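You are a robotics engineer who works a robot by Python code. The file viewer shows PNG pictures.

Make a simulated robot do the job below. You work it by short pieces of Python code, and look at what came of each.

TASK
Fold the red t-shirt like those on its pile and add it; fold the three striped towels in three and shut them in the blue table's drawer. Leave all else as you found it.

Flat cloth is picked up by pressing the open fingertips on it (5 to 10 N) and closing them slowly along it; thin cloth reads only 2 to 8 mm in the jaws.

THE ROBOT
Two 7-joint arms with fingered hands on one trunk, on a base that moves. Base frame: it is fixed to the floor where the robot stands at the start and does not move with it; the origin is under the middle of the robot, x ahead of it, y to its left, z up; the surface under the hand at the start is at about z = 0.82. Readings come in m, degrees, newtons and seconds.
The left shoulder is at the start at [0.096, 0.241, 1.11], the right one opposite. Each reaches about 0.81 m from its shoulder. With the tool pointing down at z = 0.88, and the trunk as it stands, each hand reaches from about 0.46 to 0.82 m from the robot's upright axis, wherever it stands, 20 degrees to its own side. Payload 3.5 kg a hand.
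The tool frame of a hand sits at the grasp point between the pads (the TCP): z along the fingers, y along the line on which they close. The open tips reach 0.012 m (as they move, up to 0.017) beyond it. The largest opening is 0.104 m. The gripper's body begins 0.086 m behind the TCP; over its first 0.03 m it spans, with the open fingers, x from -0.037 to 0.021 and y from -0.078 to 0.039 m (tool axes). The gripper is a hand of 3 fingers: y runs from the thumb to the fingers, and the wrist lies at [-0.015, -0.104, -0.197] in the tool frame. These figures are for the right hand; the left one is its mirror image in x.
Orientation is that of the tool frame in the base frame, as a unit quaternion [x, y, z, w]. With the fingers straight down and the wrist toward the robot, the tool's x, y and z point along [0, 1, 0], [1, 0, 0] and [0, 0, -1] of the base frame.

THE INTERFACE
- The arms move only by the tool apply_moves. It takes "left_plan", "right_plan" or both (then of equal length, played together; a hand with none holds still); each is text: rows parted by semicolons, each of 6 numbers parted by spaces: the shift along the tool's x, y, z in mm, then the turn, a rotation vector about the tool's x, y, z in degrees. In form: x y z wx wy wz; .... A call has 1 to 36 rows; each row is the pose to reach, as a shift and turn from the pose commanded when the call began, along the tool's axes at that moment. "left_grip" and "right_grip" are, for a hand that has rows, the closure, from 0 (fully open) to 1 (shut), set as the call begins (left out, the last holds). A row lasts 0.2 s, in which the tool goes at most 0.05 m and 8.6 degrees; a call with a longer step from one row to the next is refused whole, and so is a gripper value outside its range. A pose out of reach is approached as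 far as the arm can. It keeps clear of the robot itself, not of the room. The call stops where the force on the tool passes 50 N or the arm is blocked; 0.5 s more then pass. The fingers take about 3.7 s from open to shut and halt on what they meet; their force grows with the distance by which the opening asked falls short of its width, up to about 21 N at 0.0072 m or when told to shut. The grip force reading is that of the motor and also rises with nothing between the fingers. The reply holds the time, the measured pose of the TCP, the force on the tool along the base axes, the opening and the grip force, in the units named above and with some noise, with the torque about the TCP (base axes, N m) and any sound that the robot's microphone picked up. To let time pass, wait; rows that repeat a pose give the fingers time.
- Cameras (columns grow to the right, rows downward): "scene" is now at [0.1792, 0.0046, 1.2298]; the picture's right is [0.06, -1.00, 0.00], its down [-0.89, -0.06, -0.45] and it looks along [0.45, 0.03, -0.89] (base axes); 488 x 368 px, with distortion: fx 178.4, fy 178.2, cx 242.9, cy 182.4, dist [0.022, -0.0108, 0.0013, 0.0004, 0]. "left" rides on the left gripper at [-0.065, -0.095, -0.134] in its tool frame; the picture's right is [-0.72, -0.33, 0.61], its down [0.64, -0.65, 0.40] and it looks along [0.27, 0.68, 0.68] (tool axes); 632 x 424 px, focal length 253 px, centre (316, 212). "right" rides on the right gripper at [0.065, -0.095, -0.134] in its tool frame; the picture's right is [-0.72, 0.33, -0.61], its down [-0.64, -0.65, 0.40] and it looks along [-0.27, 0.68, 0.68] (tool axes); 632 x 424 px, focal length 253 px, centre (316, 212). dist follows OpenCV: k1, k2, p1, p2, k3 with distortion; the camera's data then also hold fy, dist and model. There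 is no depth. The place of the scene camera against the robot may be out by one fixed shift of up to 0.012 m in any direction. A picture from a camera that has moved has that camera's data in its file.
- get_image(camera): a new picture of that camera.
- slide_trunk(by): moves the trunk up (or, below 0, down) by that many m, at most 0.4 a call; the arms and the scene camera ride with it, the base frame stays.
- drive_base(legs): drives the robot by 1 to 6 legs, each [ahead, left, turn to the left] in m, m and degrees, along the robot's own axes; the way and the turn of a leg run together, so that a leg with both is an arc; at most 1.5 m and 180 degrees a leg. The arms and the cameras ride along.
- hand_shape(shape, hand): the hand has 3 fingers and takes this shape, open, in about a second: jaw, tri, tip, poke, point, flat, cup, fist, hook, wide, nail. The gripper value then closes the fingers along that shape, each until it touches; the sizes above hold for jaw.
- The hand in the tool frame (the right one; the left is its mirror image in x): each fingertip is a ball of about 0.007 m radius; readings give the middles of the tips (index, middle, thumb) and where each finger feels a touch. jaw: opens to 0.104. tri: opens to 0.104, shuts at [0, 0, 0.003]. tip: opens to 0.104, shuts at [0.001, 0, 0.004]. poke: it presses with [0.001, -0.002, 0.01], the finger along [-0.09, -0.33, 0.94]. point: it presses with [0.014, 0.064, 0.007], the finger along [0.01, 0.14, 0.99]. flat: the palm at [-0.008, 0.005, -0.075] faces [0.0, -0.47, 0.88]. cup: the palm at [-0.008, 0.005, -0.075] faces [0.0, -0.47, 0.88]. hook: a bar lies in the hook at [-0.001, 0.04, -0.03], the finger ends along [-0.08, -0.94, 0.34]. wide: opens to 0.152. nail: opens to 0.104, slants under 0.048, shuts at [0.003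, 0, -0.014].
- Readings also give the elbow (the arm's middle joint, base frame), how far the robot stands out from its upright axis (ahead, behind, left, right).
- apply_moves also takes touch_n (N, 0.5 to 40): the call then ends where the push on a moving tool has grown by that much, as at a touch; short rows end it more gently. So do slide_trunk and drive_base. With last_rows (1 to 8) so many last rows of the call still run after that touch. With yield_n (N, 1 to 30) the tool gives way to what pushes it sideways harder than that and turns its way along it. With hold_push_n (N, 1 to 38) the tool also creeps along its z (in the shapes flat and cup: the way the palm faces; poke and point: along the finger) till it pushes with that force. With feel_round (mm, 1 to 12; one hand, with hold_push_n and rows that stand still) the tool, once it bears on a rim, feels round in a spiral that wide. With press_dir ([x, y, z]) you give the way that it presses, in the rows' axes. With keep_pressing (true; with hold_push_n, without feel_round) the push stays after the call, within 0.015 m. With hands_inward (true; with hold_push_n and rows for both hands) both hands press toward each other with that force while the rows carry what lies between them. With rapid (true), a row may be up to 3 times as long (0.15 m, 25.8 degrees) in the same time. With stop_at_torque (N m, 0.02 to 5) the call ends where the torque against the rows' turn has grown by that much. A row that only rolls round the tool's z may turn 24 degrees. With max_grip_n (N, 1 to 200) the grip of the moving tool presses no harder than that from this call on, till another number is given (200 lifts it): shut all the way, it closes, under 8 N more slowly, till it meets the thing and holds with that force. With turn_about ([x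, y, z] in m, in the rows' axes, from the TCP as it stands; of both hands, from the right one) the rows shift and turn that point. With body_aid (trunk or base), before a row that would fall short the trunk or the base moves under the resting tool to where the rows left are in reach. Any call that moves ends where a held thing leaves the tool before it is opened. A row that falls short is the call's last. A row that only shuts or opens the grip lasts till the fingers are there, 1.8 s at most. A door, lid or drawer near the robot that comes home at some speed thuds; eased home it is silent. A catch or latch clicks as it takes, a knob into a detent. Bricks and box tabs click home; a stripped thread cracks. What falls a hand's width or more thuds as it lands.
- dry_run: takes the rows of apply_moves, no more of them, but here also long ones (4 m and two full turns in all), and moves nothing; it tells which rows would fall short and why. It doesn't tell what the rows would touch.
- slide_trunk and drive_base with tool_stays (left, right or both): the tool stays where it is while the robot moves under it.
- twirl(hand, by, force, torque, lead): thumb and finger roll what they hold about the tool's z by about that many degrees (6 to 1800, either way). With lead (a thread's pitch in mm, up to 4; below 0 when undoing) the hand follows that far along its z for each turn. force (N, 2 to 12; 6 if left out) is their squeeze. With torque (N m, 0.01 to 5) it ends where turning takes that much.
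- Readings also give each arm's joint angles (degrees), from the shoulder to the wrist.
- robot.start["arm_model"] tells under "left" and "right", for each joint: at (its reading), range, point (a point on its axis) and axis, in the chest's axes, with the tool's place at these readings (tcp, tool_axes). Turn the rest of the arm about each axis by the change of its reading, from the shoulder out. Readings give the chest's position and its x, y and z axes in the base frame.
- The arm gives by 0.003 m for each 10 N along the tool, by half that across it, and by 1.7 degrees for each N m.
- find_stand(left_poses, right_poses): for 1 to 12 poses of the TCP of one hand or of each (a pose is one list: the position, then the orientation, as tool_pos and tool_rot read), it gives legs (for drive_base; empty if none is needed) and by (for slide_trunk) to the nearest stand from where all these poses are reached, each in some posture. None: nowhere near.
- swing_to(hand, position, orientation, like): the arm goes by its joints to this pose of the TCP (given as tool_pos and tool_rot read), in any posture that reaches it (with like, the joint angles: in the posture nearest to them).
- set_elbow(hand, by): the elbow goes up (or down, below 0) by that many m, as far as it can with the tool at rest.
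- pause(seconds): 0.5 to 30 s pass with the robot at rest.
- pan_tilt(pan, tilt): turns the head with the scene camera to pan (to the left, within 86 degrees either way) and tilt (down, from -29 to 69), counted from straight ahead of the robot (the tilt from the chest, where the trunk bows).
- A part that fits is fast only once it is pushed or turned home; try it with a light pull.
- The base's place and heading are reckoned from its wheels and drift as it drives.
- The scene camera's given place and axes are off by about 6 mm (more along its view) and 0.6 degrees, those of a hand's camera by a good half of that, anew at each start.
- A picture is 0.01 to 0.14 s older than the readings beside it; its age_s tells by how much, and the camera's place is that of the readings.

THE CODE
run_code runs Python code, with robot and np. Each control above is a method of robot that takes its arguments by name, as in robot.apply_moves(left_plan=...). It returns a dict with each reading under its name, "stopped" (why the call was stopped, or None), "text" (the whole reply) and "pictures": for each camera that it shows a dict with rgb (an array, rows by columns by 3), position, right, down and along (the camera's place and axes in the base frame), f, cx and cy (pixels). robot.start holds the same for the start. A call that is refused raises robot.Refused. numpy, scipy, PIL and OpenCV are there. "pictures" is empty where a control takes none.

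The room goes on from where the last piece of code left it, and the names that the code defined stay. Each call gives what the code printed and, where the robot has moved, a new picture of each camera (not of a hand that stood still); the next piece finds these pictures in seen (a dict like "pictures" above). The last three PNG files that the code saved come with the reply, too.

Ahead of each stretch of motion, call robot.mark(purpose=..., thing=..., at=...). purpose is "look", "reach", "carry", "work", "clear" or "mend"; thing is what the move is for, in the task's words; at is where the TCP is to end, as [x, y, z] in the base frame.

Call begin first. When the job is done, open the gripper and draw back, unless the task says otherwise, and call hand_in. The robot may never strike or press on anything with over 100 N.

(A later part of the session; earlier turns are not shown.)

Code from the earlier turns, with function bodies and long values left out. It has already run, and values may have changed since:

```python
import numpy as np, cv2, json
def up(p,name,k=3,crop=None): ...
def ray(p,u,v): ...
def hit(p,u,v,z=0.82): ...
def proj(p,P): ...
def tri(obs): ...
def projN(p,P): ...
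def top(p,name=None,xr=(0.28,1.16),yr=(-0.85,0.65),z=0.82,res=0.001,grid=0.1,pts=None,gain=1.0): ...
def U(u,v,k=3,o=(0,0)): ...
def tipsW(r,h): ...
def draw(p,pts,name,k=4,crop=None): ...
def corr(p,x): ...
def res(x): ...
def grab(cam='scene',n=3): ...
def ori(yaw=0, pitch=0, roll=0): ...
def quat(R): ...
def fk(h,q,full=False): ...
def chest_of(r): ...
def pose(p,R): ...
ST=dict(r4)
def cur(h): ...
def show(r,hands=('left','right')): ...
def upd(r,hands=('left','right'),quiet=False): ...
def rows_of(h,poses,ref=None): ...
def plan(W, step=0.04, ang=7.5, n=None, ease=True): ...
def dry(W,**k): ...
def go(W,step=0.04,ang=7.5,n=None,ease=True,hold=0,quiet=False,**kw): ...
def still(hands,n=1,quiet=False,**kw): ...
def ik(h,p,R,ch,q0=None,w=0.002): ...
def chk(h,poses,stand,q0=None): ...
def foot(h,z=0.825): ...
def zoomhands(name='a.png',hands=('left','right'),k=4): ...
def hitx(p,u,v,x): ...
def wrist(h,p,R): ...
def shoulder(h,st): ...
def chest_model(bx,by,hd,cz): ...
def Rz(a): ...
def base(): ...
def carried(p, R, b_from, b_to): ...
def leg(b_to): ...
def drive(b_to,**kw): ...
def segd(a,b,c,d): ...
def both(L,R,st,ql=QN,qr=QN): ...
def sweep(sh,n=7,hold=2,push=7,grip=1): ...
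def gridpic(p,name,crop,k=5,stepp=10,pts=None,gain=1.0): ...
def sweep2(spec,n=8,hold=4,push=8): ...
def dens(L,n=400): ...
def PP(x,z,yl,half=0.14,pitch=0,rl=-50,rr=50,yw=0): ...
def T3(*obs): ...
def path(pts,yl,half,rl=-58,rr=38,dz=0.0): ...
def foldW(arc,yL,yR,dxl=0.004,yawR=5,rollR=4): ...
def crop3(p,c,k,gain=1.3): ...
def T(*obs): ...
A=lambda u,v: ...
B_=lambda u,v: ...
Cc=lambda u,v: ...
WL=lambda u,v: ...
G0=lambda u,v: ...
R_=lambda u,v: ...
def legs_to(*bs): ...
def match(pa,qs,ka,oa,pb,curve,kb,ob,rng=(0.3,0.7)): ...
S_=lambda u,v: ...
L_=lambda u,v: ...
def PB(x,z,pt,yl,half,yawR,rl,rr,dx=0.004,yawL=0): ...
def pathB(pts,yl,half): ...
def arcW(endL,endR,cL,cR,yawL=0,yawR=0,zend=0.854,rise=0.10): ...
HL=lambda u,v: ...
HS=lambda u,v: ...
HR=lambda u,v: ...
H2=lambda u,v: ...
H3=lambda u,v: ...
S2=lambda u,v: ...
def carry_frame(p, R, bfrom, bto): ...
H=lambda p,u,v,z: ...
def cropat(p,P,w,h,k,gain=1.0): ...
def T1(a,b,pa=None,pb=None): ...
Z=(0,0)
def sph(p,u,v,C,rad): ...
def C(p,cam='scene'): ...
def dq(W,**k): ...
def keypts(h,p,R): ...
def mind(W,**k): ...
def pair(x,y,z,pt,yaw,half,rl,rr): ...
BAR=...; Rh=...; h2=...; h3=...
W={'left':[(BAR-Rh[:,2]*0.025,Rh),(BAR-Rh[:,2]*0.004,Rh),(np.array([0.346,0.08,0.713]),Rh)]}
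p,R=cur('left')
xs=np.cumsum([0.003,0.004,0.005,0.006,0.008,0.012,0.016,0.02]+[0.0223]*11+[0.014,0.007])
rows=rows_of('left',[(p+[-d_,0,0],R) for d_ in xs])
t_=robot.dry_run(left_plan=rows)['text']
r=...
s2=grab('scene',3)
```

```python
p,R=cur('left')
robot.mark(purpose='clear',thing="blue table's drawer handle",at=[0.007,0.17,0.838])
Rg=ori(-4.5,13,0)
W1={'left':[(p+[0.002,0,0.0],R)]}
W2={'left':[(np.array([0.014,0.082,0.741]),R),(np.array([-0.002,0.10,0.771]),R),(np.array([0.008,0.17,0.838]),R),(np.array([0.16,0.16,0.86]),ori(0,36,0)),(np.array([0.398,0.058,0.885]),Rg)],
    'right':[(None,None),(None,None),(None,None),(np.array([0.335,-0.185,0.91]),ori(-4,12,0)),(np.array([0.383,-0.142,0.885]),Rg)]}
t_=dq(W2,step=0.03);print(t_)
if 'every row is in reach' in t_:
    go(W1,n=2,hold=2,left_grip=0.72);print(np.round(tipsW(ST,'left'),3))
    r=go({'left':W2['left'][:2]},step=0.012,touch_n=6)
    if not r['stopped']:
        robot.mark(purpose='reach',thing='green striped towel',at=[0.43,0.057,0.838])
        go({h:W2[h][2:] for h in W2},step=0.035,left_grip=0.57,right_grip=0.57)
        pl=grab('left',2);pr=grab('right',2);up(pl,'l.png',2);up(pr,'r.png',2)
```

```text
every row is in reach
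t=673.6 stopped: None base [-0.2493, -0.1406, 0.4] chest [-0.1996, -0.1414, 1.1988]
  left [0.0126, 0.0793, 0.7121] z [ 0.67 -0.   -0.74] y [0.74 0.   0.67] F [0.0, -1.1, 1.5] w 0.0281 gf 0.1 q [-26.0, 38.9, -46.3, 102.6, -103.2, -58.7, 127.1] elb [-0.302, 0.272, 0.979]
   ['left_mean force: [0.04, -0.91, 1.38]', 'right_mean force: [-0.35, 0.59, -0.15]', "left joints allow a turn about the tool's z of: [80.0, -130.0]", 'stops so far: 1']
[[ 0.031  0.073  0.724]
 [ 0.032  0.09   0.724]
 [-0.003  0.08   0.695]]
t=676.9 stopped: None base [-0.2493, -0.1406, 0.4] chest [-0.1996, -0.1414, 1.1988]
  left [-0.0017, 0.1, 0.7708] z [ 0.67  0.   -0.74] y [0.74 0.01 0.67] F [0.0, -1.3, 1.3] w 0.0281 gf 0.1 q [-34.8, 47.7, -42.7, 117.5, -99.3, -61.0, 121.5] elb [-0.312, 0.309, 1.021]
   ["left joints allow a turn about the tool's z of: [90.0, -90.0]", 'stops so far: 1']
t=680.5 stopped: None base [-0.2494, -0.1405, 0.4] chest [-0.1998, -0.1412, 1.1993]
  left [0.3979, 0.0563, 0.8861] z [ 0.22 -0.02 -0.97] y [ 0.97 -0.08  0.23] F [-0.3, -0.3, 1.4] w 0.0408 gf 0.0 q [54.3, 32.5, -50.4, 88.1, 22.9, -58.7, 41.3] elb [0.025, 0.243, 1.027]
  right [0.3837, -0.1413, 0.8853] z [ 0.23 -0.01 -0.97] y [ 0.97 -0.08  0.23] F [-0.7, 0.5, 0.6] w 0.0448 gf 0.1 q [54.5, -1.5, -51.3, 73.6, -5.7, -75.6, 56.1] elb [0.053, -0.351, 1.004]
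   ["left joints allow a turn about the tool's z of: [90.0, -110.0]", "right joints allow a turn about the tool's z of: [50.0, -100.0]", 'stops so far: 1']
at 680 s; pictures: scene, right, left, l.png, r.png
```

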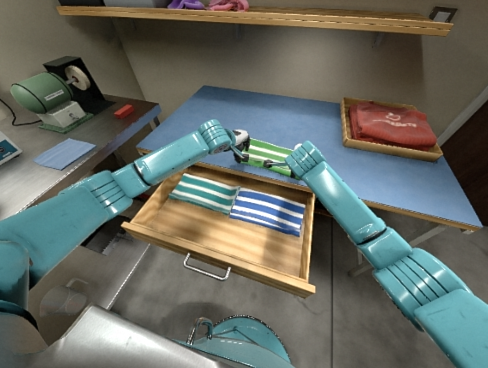

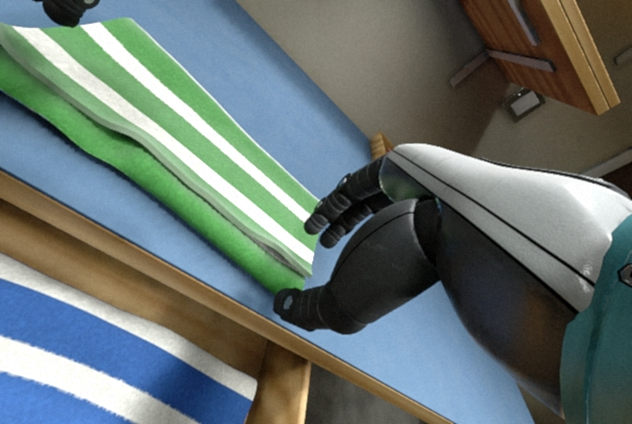

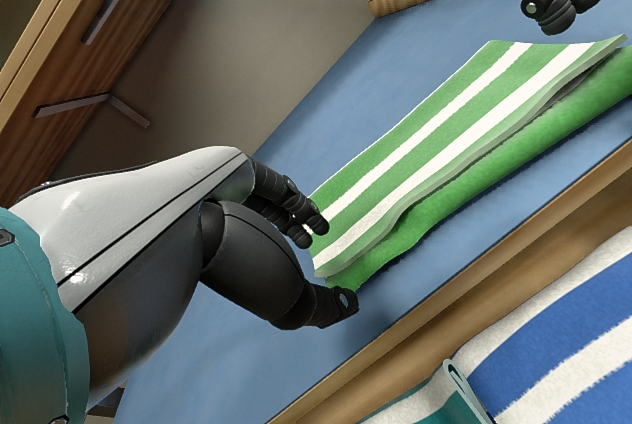

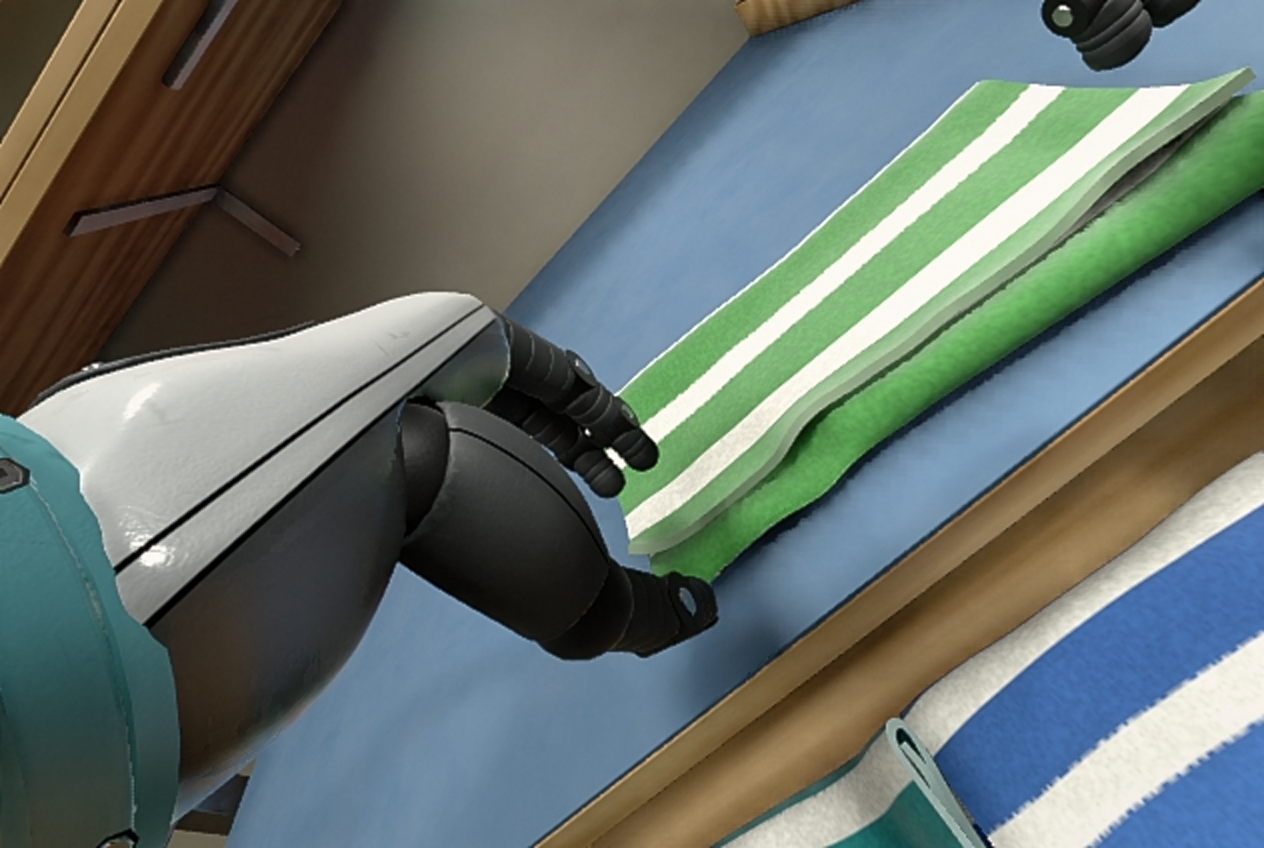

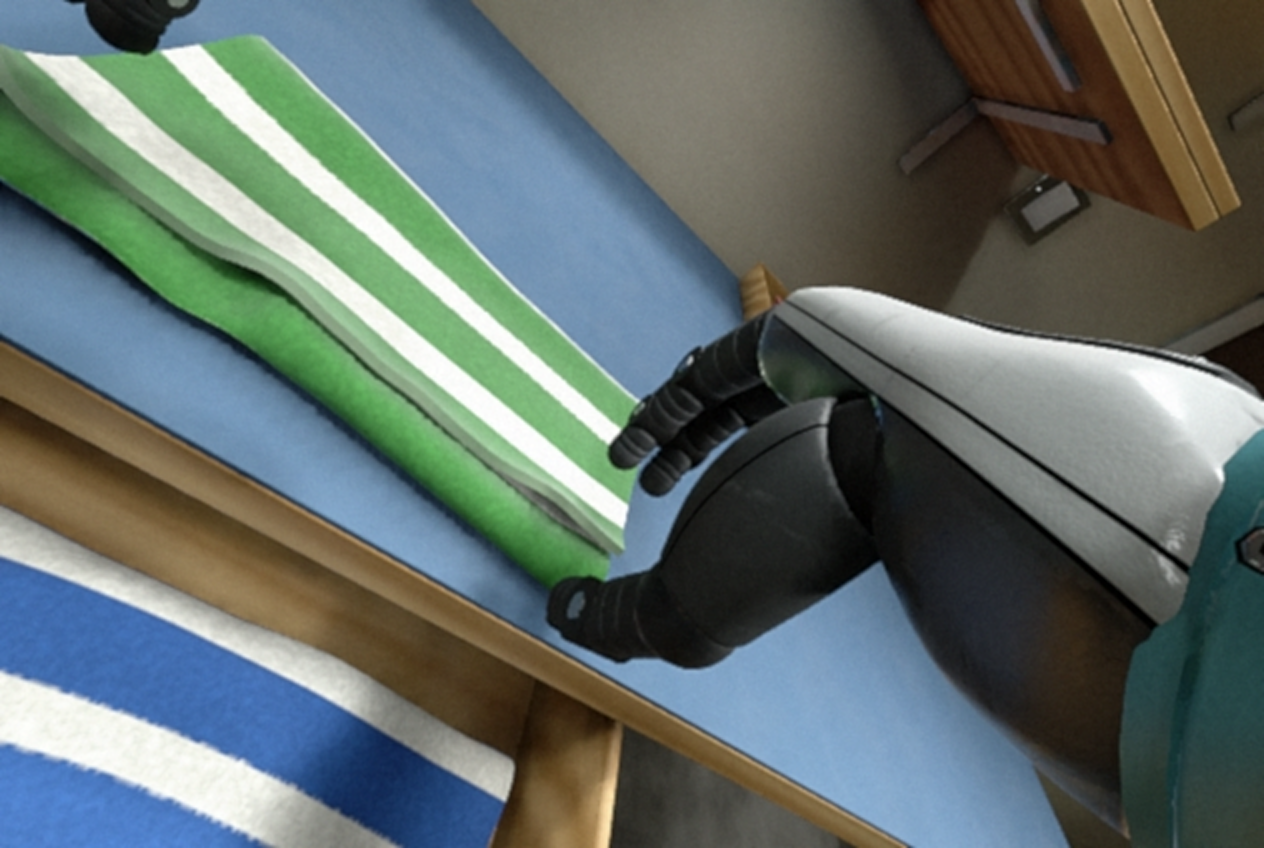

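```python
Hh=lambda p,u,v,z:np.round(hit(p,*U(u,v,2),z),3)
rl_=[Hh(pl,u,v,0.825) for u,v in [(715,580),(750,545),(810,503)]];rr_=[Hh(pr,u,v,0.825) for u,v in [(546,586),(500,548),(440,500)]]
print('L roll',rl_,'R roll',rr_)
print('L flap',[Hh(pl,u,v,0.841) for u,v in [(632,553),(690,535),(760,480)]],'R flap',[Hh(pr,u,v,0.841) for u,v in [(622,552),(560,505),(500,468)]])
print('table edge',Hh(pl,700,716,0.8205),Hh(pr,600,680,0.8205))
xl=rl_[1][0]+0.0145;xr=(rr_[0][0]+rr_[1][0])/2+0.0145
print(xl,xr)
W={'left':[((xl-0.006,0.057,0.866),Rg),((xl,0.057,0.846),Rg)],'right':[((xr-0.006,-0.142,0.866),Rg),((xr,-0.142,0.846),Rg)]}
t_=dq(W,step=0.02);print(t_)
if 'every row is in reach' in t_ and 0.42<xl<0.44 and 0.405<xr<0.425:
    r=go(W,step=0.02)
    r=still(['left','right'],n=6,hold_push_n=7)
    print(tipsW(ST,'left'),tipsW(ST,'right'))
    zoomhands('a.png')
```

```text
L roll [array([0.415, 0.067, 0.825]), array([0.417, 0.046, 0.825]), array([0.414, 0.015, 0.825])] R roll [array([ 0.394, -0.153,  0.825]), array([ 0.398, -0.128,  0.825]), array([ 0.402, -0.097,  0.825])]
L flap [array([0.445, 0.093, 0.841]), array([0.429, 0.062, 0.841]), array([0.426, 0.023, 0.841])] R flap [array([ 0.419, -0.177,  0.841]), array([ 0.421, -0.14 ,  0.841]), array([ 0.419, -0.109,  0.841])]
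table edge [0.375 0.1   0.82 ] [ 0.372 -0.191  0.82 ]
0.4315 0.41050000000000003
every row is in reach
t=681.7 stopped: None base [-0.2493, -0.1406, 0.4] chest [-0.1997, -0.1414, 1.1993]
  left [0.4309, 0.0573, 0.8454] z [ 0.22 -0.02 -0.97] y [ 0.97 -0.07  0.22] F [0.0, -0.8, 1.0] w 0.0408 gf 0.0 q [55.6, 26.6, -51.8, 72.6, 22.0, -49.2, 38.4] elb [0.039, 0.214, 1.022]
  right [0.4102, -0.1429, 0.8459] z [ 0.23 -0.02 -0.97] y [ 0.97 -0.07  0.23] F [-0.9, 1.4, 0.7] w 0.0448 gf 0.1 q [60.5, -1.7, -61.2, 58.9, -0.3, -65.1, 64.0] elb [0.069, -0.347, 1.026]
   ["left joints allow a turn about the tool's z of: [70.0, -80.0]", "right joints allow a turn about the tool's z of: [30.0, -80.0]", 'stops so far: 1']
t=683.3 stopped: None base [-0.2493, -0.1405, 0.4] chest [-0.2007, -0.1415, 1.1994]
  left [0.4329, 0.0574, 0.8377] z [ 0.22 -0.02 -0.97] y [ 0.97 -0.07  0.22] F [-1.2, -0.3, 4.2] w 0.0451 gf 0.0 q [55.5, 25.7, -51.9, 70.4, 21.8, -47.6, 38.0] elb [0.04, 0.21, 1.021]
  right [0.4118, -0.1422, 0.8397] z [ 0.23 -0.02 -0.97] y [ 0.97 -0.07  0.23] F [-1.4, 0.8, 6.9] w 0.0443 gf 0.1 q [60.4, -2.5, -61.0, 56.6, -0.5, -63.3, 64.1] elb [0.068, -0.343, 1.026]
   ['left_mean force: [-0.53, -0.5, 2.09]', 'left_touch: [-, -, [-0.0029, -0.0344, 0.0106]]', 'right_mean force: [-1.09, 0.98, 4.12]', 'right_touch: [-, -, [0.0034, -0.0338, 0.0117]]', "left joints allow a turn about the tool's z of: [60.0, -80.0]", "right joints allow a turn about the tool's z of: [30.0, -70.0]", 'stops so far: 1']
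[[0.4622 0.0491 0.8396]
 [0.464  0.0662 0.8409]
 [0.4029 0.0594 0.8293]] [[ 0.4418 -0.1388  0.8429]
 [ 0.4414 -0.1552  0.8427]
 [ 0.3832 -0.1398  0.8299]]
at 683 s; pictures: scene, right, left, a.png
```

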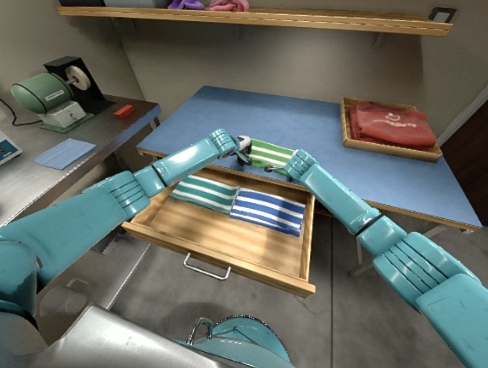

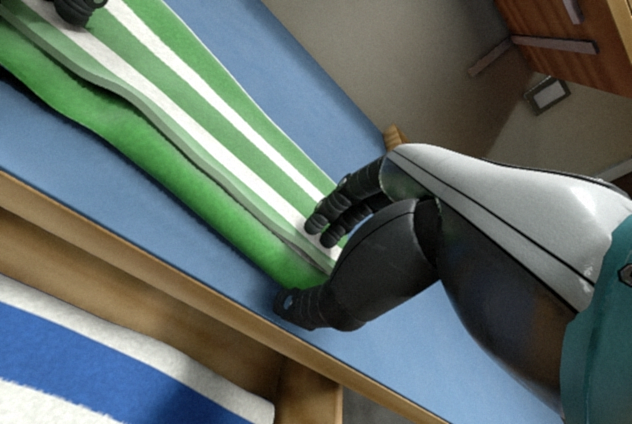

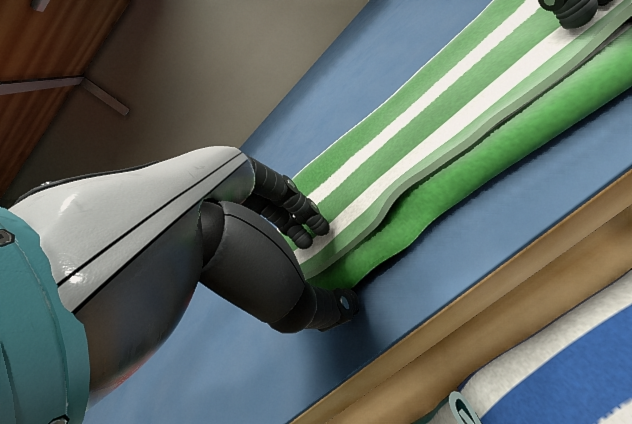

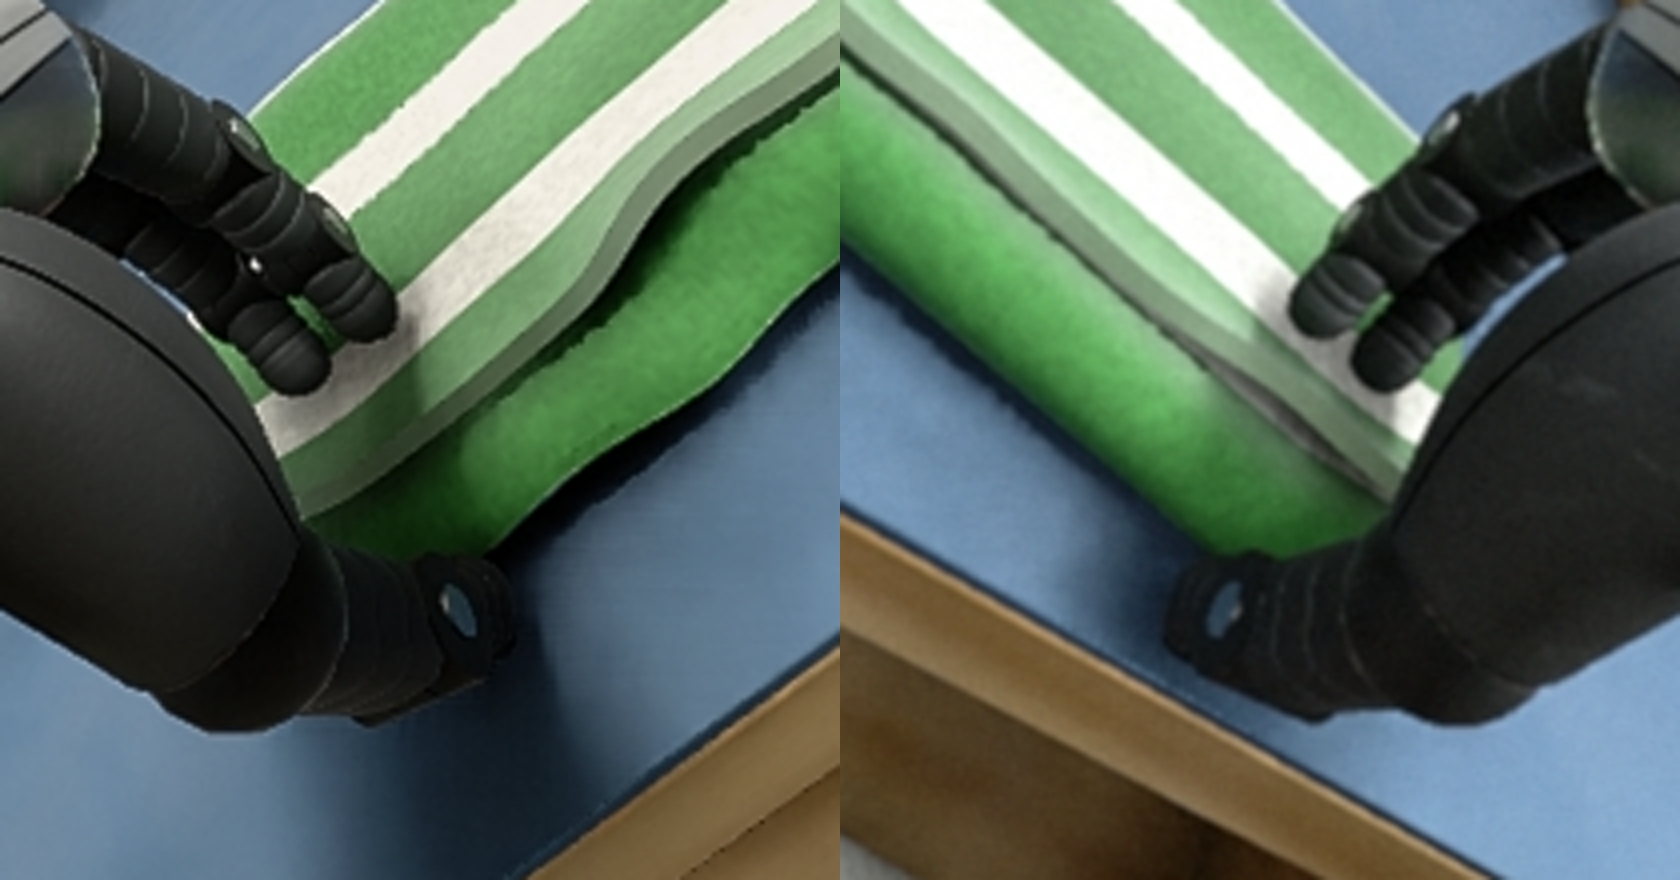

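```python
r=sweep2({'left':(10,2,9),'right':(14,2,9)},n=8,hold=4,push=7)
print(tipsW(ST,'left'),tipsW(ST,'right'))
zoomhands('a.png')
```

```text
t=686.2 stopped: None base [-0.2494, -0.1406, 0.4] chest [-0.201, -0.1416, 1.1993]
  left [0.4435, 0.0558, 0.8379] z [ 0.38 -0.03 -0.93] y [ 0.92 -0.07  0.38] F [-1.1, -0.9, 4.6] w 0.0 gf 20.8 q [50.7, 25.3, -49.2, 71.5, 9.2, -39.2, 44.6] elb [0.025, 0.209, 1.003]
  right [0.4263, -0.1432, 0.8391] z [ 0.37 -0.03 -0.93] y [ 0.92 -0.07  0.38] F [-2.2, 1.5, 6.3] w 0.0 gf 21.2 q [58.6, -2.3, -63.6, 55.6, -11.6, -58.3, 72.4] elb [0.062, -0.343, 1.017]
   ['left_mean force: [-1.32, -0.8, 5.79]', 'right_mean force: [-1.99, 1.38, 6.82]', "left joints allow a turn about the tool's z of: [30.0, -90.0]", "right joints allow a turn about the tool's z of: [30.0, -60.0]", 'stops so far: 1']
[([[-0.0054, 0.0023, 0.004], [0.0097, 0.0025, 0.0043], [-0.0013, -0.0155, 0.0024]], [0.08, 0.08, 0.1]), ([[0.0042, 0.0028, 0.0047], [-0.0107, 0.0054, 0.0059], [-0.0011, -0.0122, 0.0032]], [-0.18, -0.05, -0.18])]
[[0.4467 0.0501 0.8351]
 [0.4482 0.0652 0.8348]
 [0.43   0.0555 0.8298]] [[ 0.431  -0.1394  0.8358]
 [ 0.4327 -0.1544  0.8356]
 [ 0.4161 -0.1435  0.8316]]
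at 686 s; pictures: scene, right, left, a.png
```

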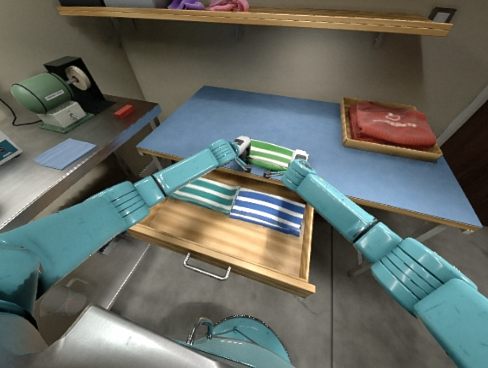

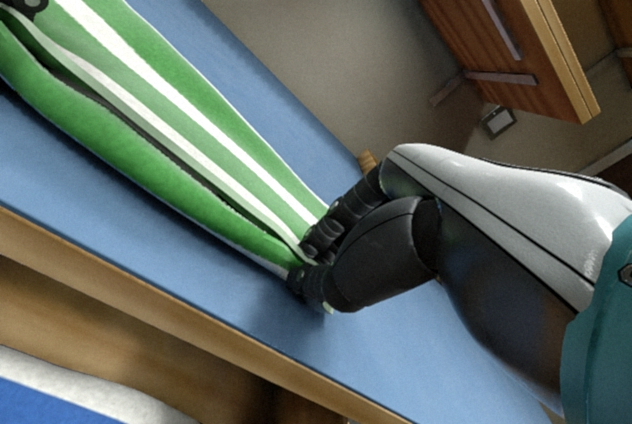

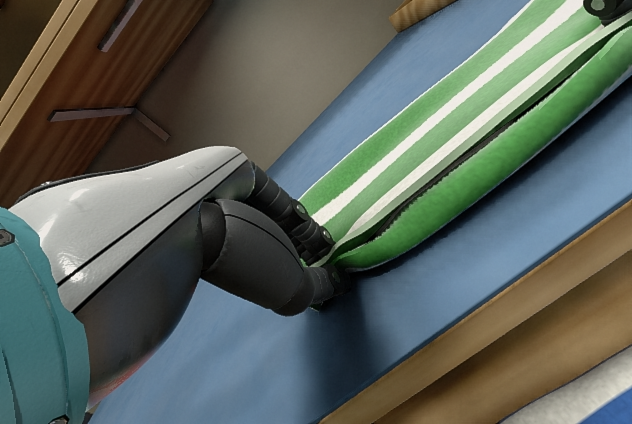

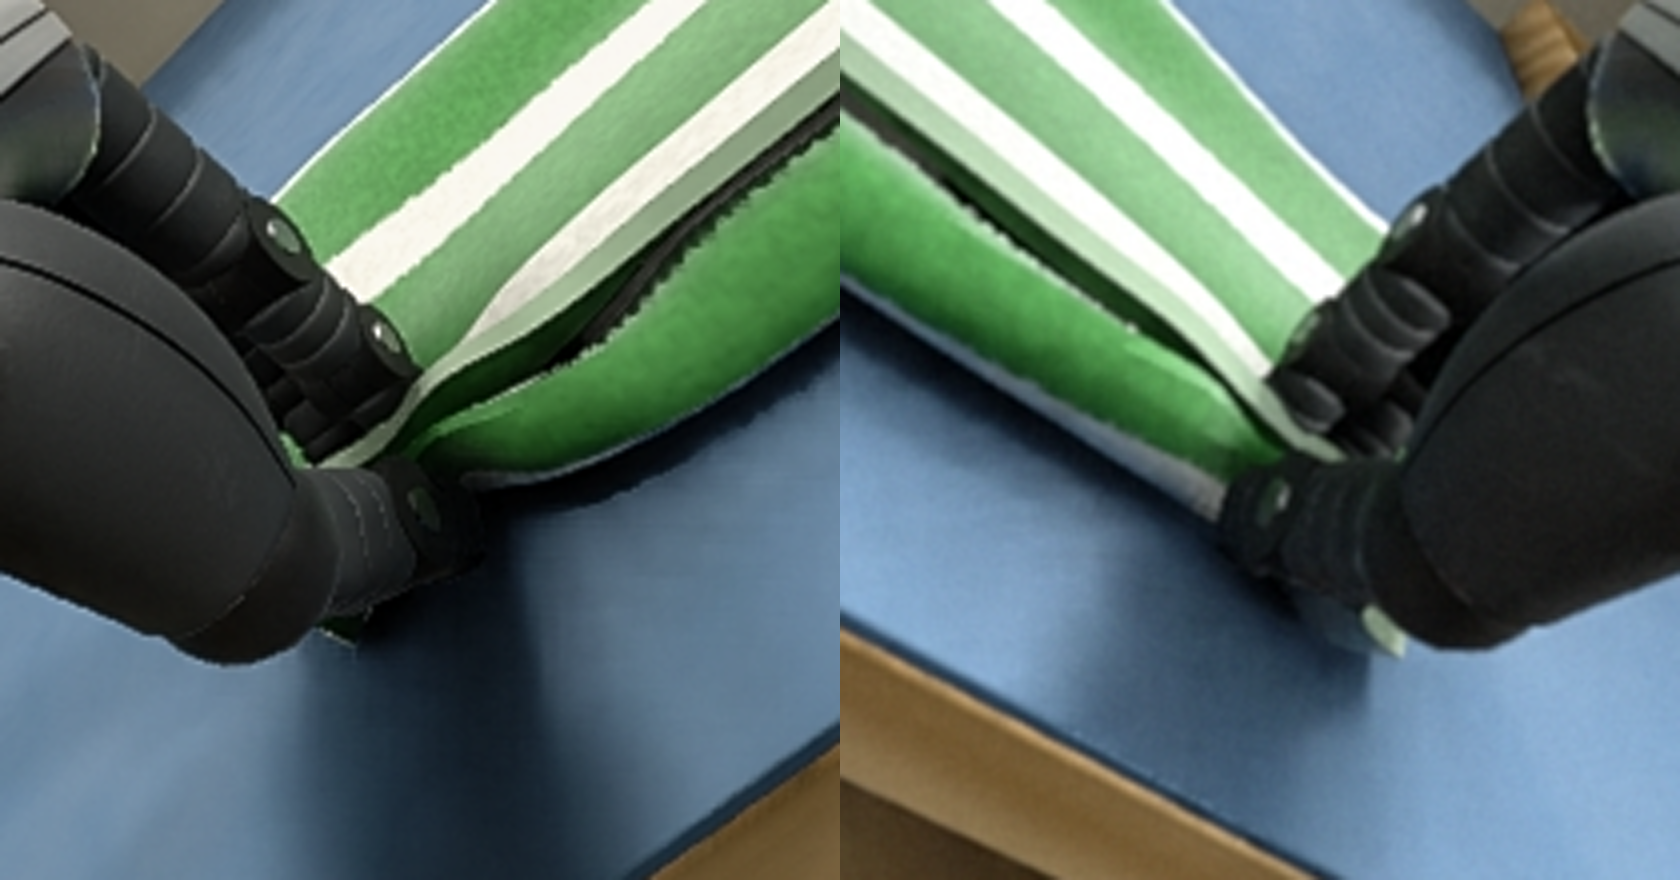

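```python
robot.mark(purpose='carry',thing='green striped towel',at=[0.254,0.016,0.745])
W={'left':[((0.431,0.047,0.856),ori(-4,24,0)),((0.385,0.024,0.862),ori(-2,26,0)),((0.335,0.0165,0.838),ori(0,26,0))],
   'right':[((0.417,-0.152,0.857),ori(-4,24,0)),((0.379,-0.175,0.862),ori(-2,26,0)),((0.335,-0.1825,0.838),ori(0,26,0))]}
t_=dq(W,step=0.018);print(t_)
if 'every row is in reach' in t_:
    r=go(W,step=0.018)
    print(r['left_fingertips'],r['right_fingertips'])
    ps=grab('scene');gridpic(ps,'s.png',(150,130,340,300),k=6)
    top(ps,'t.png',xr=(0.25,0.55),yr=(-0.3,0.2),z=0.838,res=0.0005,grid=0.05)
    pr=grab('right')
```

```text
every row is in reach
t=688.7 stopped: None base [-0.2493, -0.1406, 0.4] chest [-0.1995, -0.1414, 1.1984]
  left [0.3354, 0.017, 0.8354] z [ 0.44 -0.   -0.9 ] y [ 0.9  -0.    0.44] F [0.3, -0.9, 1.5] w 0.0 gf 20.9 q [31.9, 28.1, -46.4, 101.6, -13.6, -56.7, 59.0] elb [-0.049, 0.223, 0.952]
  right [0.3355, -0.1843, 0.8347] z [ 0.43 -0.01 -0.9 ] y [0.9  0.   0.43] F [0.1, 1.8, 1.2] w 0.0 gf 22.1 q [46.1, 16.1, -66.8, 91.8, -17.5, -68.9, 73.3] elb [0.015, -0.44, 0.97]
   ["left joints allow a turn about the tool's z of: [60.0, -170.0]", "right joints allow a turn about the tool's z of: [130.0, -80.0]", 'stops so far: 1']
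[[-0.0054, 0.0023, 0.004], [0.0131, 0.0008, 0.0041], [0.0002, -0.0158, 0.0038]] [[0.0042, 0.0028, 0.0047], [-0.0136, 0.0029, 0.004], [-0.0011, -0.0122, 0.0032]]
at 689 s; pictures: scene, right, left, s.png, t.png
```

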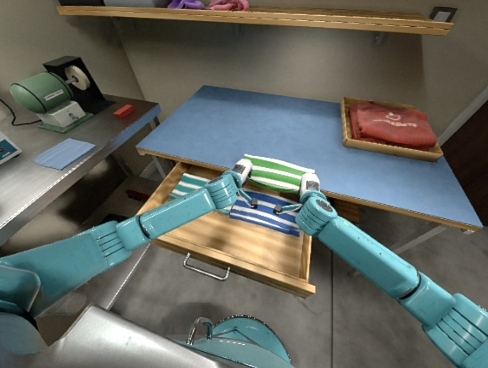

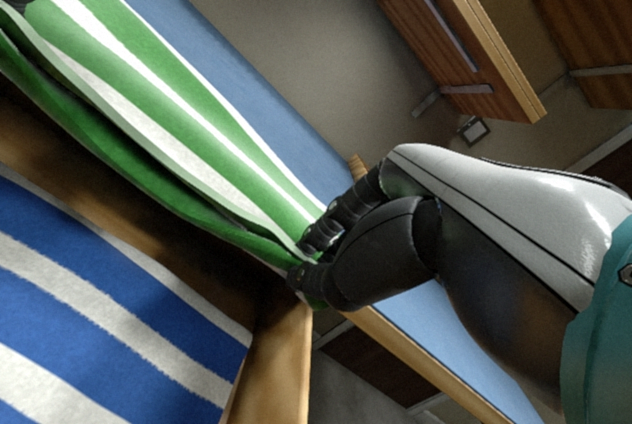

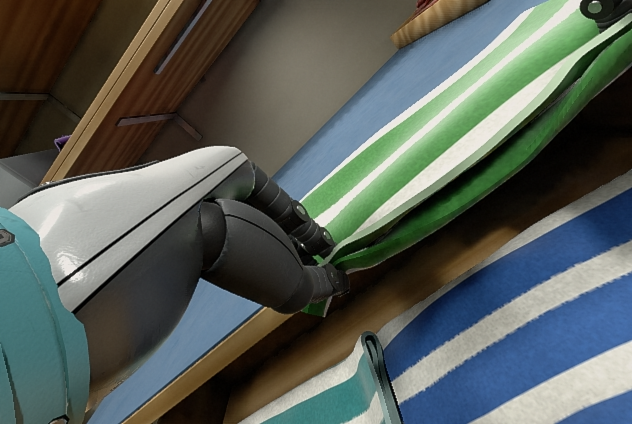

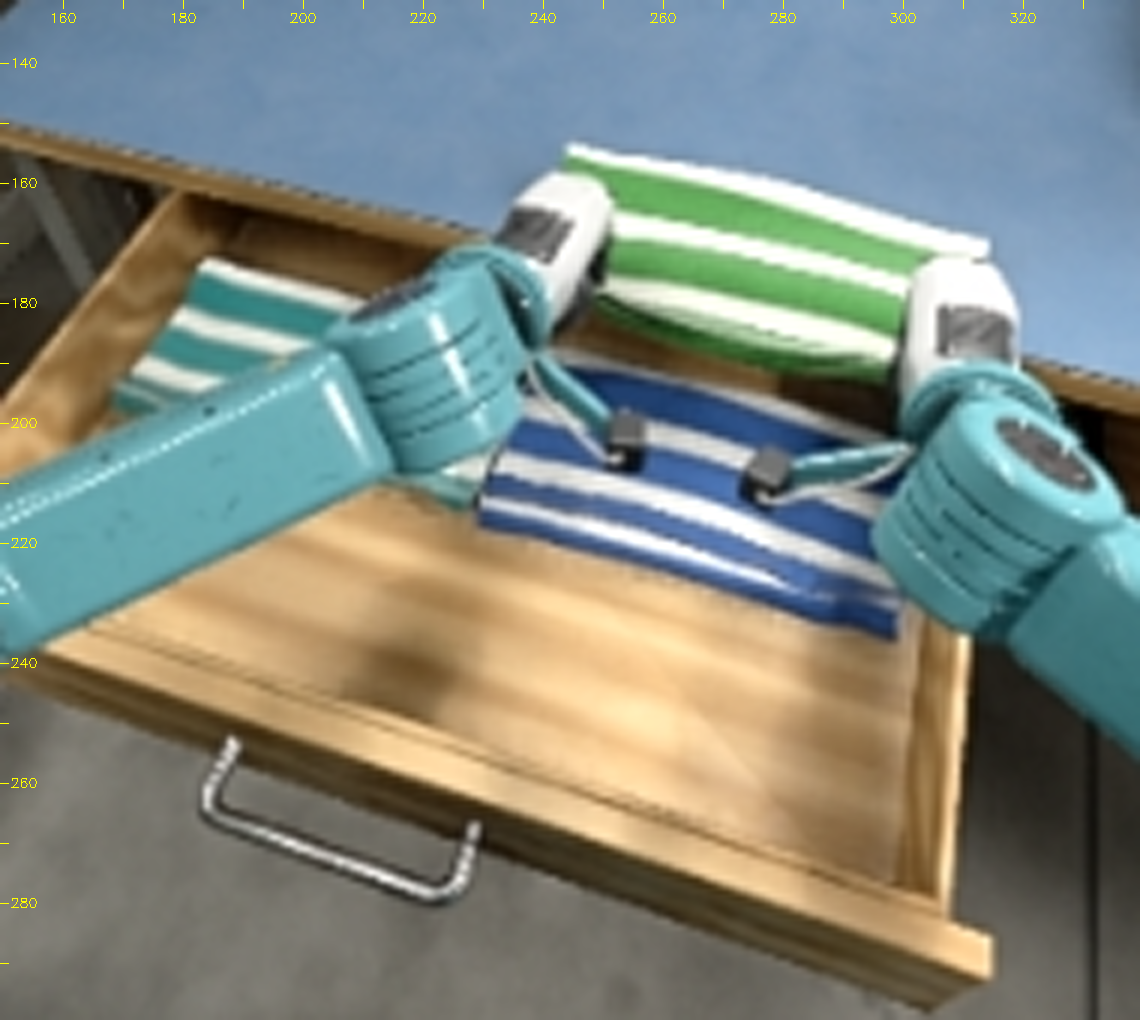

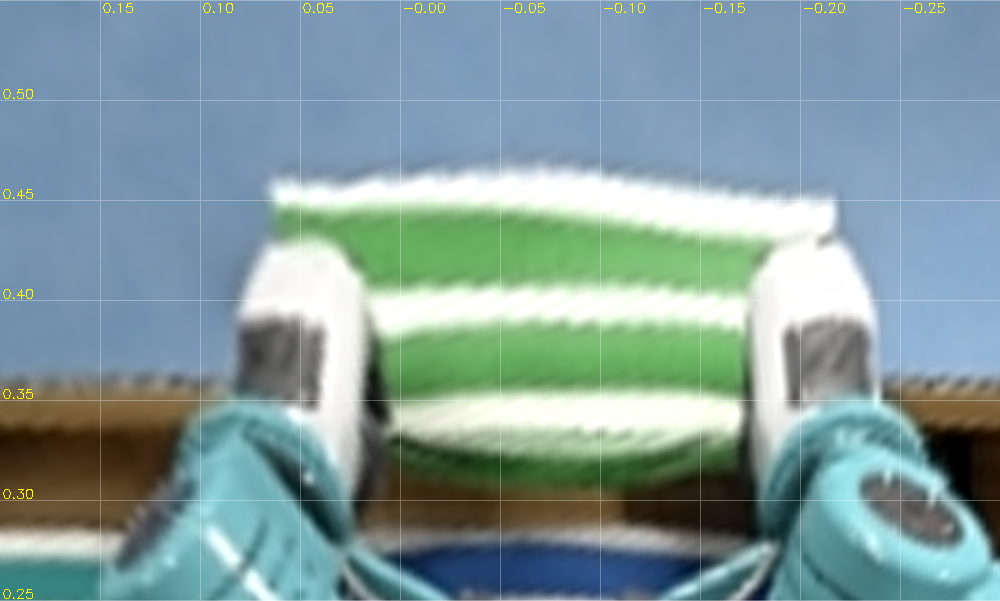

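```python
print([np.round(hit(pr,u,v,0.787),3) for u,v in [(302,380),(299,420)]])
yl,yr=0.0175,-0.182
W={h:[((0.305,y,0.790),ori(0,23,0)),((0.278,y,0.756),ori(0,21,0)),((0.253,y,0.746),ori(0,21,0))] for h,y in (('left',yl),('right',yr))}
t_=dq(W,step=0.014);print(t_)
if 'every row is in reach' in t_:
    r=go(W,step=0.013,hold=2)
    print(r['left_fingertips'],r['right_fingertips'])
    ps=grab('scene');gridpic(ps,'s.png',(150,130,340,300),k=6)
    top(ps,'t.png',xr=(0.0,0.5),yr=(-0.28,0.42),z=0.738,res=0.0006,grid=0.05)
```

```text
[array([ 0.299, -0.227,  0.787]), array([ 0.277, -0.227,  0.787])]
every row is in reach
t=691.7 stopped: None base [-0.2493, -0.1406, 0.4] chest [-0.1996, -0.1414, 1.1991]
  left [0.2531, 0.0177, 0.7456] z [ 0.36  0.   -0.93] y [ 0.93 -0.    0.36] F [0.5, -0.8, 0.4] w 0.0 gf 21.3 q [18.2, 29.2, -48.2, 102.3, -24.1, -53.6, 66.6] elb [-0.112, 0.228, 0.931]
  right [0.2537, -0.1817, 0.7457] z [ 0.36  0.   -0.93] y [ 0.93 -0.    0.36] F [0.2, 1.2, 0.2] w 0.0 gf 21.0 q [34.5, 17.3, -71.4, 92.3, -26.6, -68.1, 81.3] elb [-0.037, -0.445, 0.936]
   ['left_mean force: [0.52, -0.92, 0.42]', 'right_mean force: [0.37, 1.22, 0.24]', "left joints allow a turn about the tool's z of: [90.0, -70.0]", "right joints allow a turn about the tool's z of: [60.0, -100.0]", 'stops so far: 1']
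[[-0.0058, 0.001, 0.0044], [0.013, -0.0001, 0.0034], [0.0002, -0.0158, 0.0038]] [[0.0044, 0.003, 0.0047], [-0.0135, 0.0016, 0.0043], [-0.0001, -0.0132, 0.0033]]
at 692 s; pictures: scene, right, left, s.png, t.png
```

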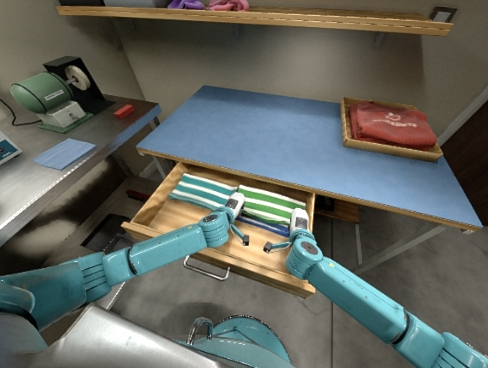

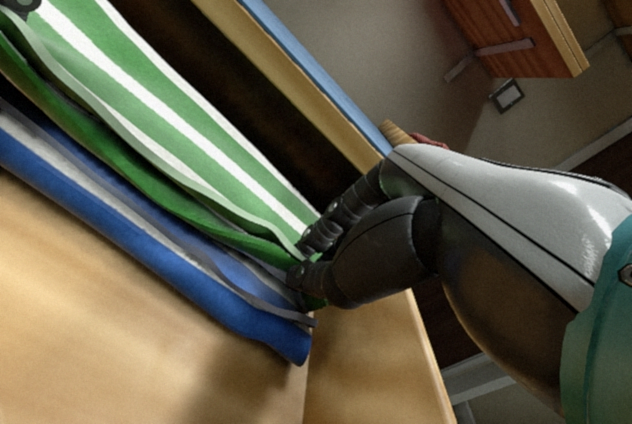

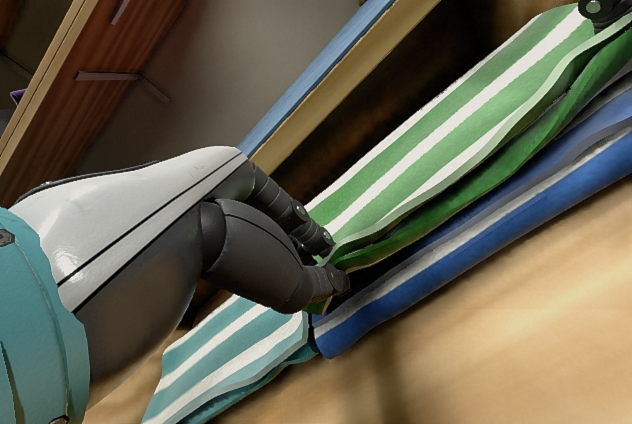

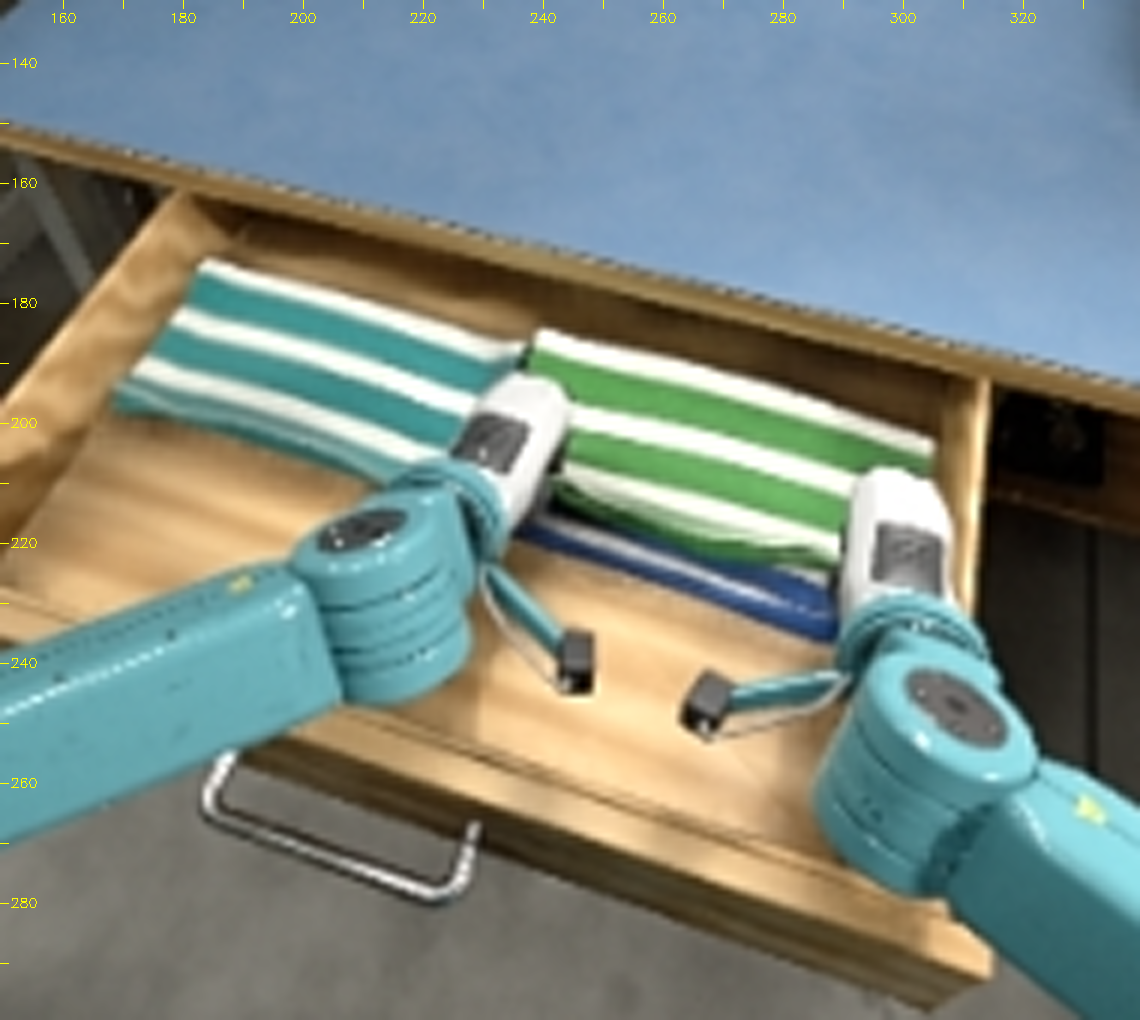

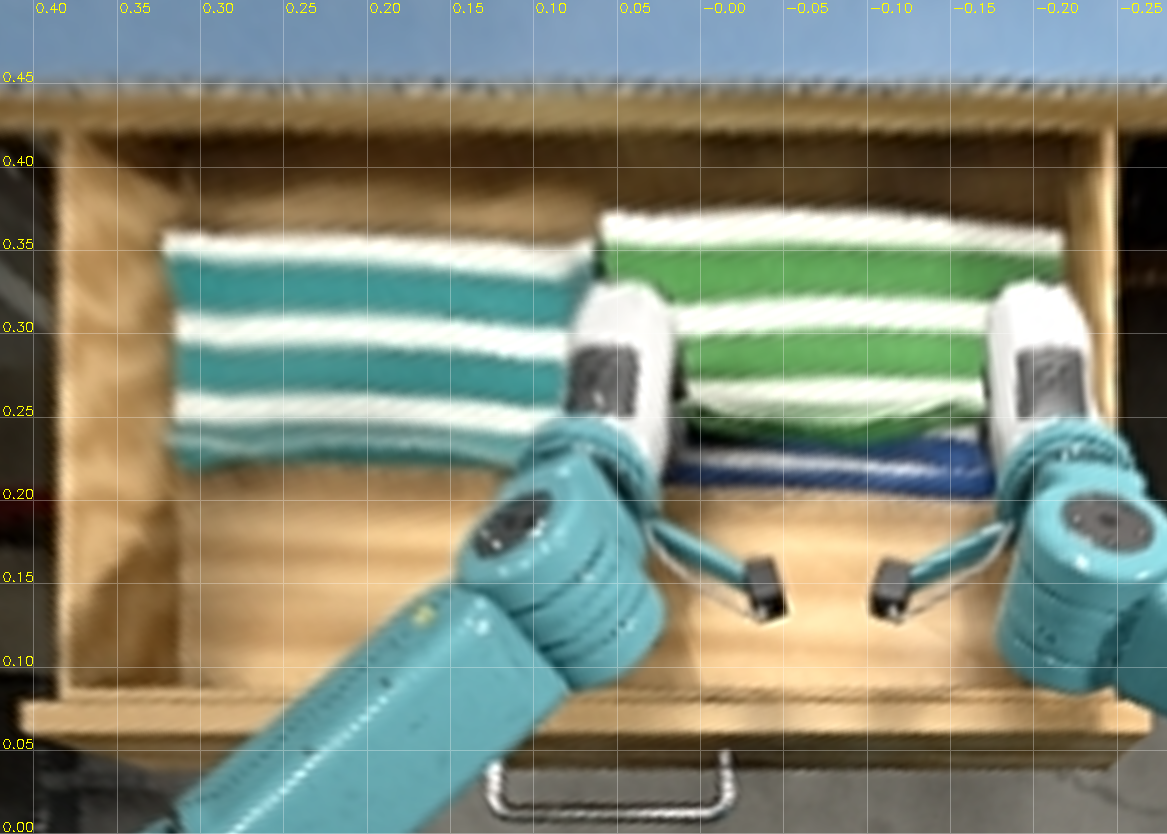

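```python
robot.mark(purpose='clear',thing='green striped towel',at=[0.22,0.02,0.85])
W={h:[((0.246,y,0.747),ori(0,22,0))] for h,y in (('left',yl),('right',yr))}
r=go(W,n=4,ease=False,left_grip=0.76,right_grip=0.76)
W={h:[((0.226,y,0.752),ori(0,20,0)),((0.212,y+0.001,0.774),ori(0,17,0)),((0.215,y+0.004,0.85),ori(0,14,0))] for h,y in (('left',yl),('right',yr))}
r=go(W,step=0.016)
ps=grab('scene');pl=grab('left');pr=grab('right')
up(pl,'l.png',2);up(pr,'r.png',2)
top(pl,'t.png',xr=(0.17,0.42),yr=(-0.26,0.14),z=0.738,res=0.0004,grid=0.05,gain=1.1)
```

```text
t=693.0 stopped: None base [-0.2493, -0.1406, 0.4] chest [-0.1997, -0.1414, 1.1991]
  left [0.2458, 0.0168, 0.7473] z [ 0.37 -0.   -0.93] y [0.93 0.   0.37] F [0.2, -0.5, 0.4] w 0.0254 gf 0.0 q [16.7, 29.5, -47.9, 103.8, -25.7, -53.6, 67.5] elb [-0.119, 0.229, 0.93]
  right [0.2458, -0.1819, 0.7464] z [ 0.37 -0.   -0.93] y [0.93 0.   0.37] F [-0.6, 0.9, 0.8] w 0.0259 gf 0.0 q [33.4, 17.7, -71.8, 93.7, -28.3, -69.1, 81.6] elb [-0.042, -0.447, 0.934]
   ["left joints allow a turn about the tool's z of: [90.0, -70.0]", "right joints allow a turn about the tool's z of: [60.0, -100.0]", 'stops so far: 1']
t=695.2 stopped: None base [-0.2494, -0.1406, 0.4] chest [-0.1995, -0.1415, 1.1986]
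  left [0.2143, 0.0216, 0.85] z [ 0.25  0.   -0.97] y [0.97 0.   0.25] F [0.2, -0.7, -0.2] w 0.0259 gf 0.0 q [21.9, 34.9, -44.1, 127.1, -5.5, -78.2, 54.7] elb [-0.097, 0.255, 0.95]
  right [0.2151, -0.1783, 0.8503] z [ 0.24  0.01 -0.97] y [0.97 0.   0.24] F [-0.2, 1.4, -0.2] w 0.0251 gf 0.0 q [38.5, 18.7, -65.9, 116.0, -10.8, -90.7, 66.9] elb [-0.018, -0.453, 0.95]
   ["left joints allow a turn about the tool's z of: [280.0, -80.0]", "right joints allow a turn about the tool's z of: [50.0, -260.0]", 'stops so far: 1']
at 695 s; pictures: scene, right, left, l.png, r.png, t.png
```

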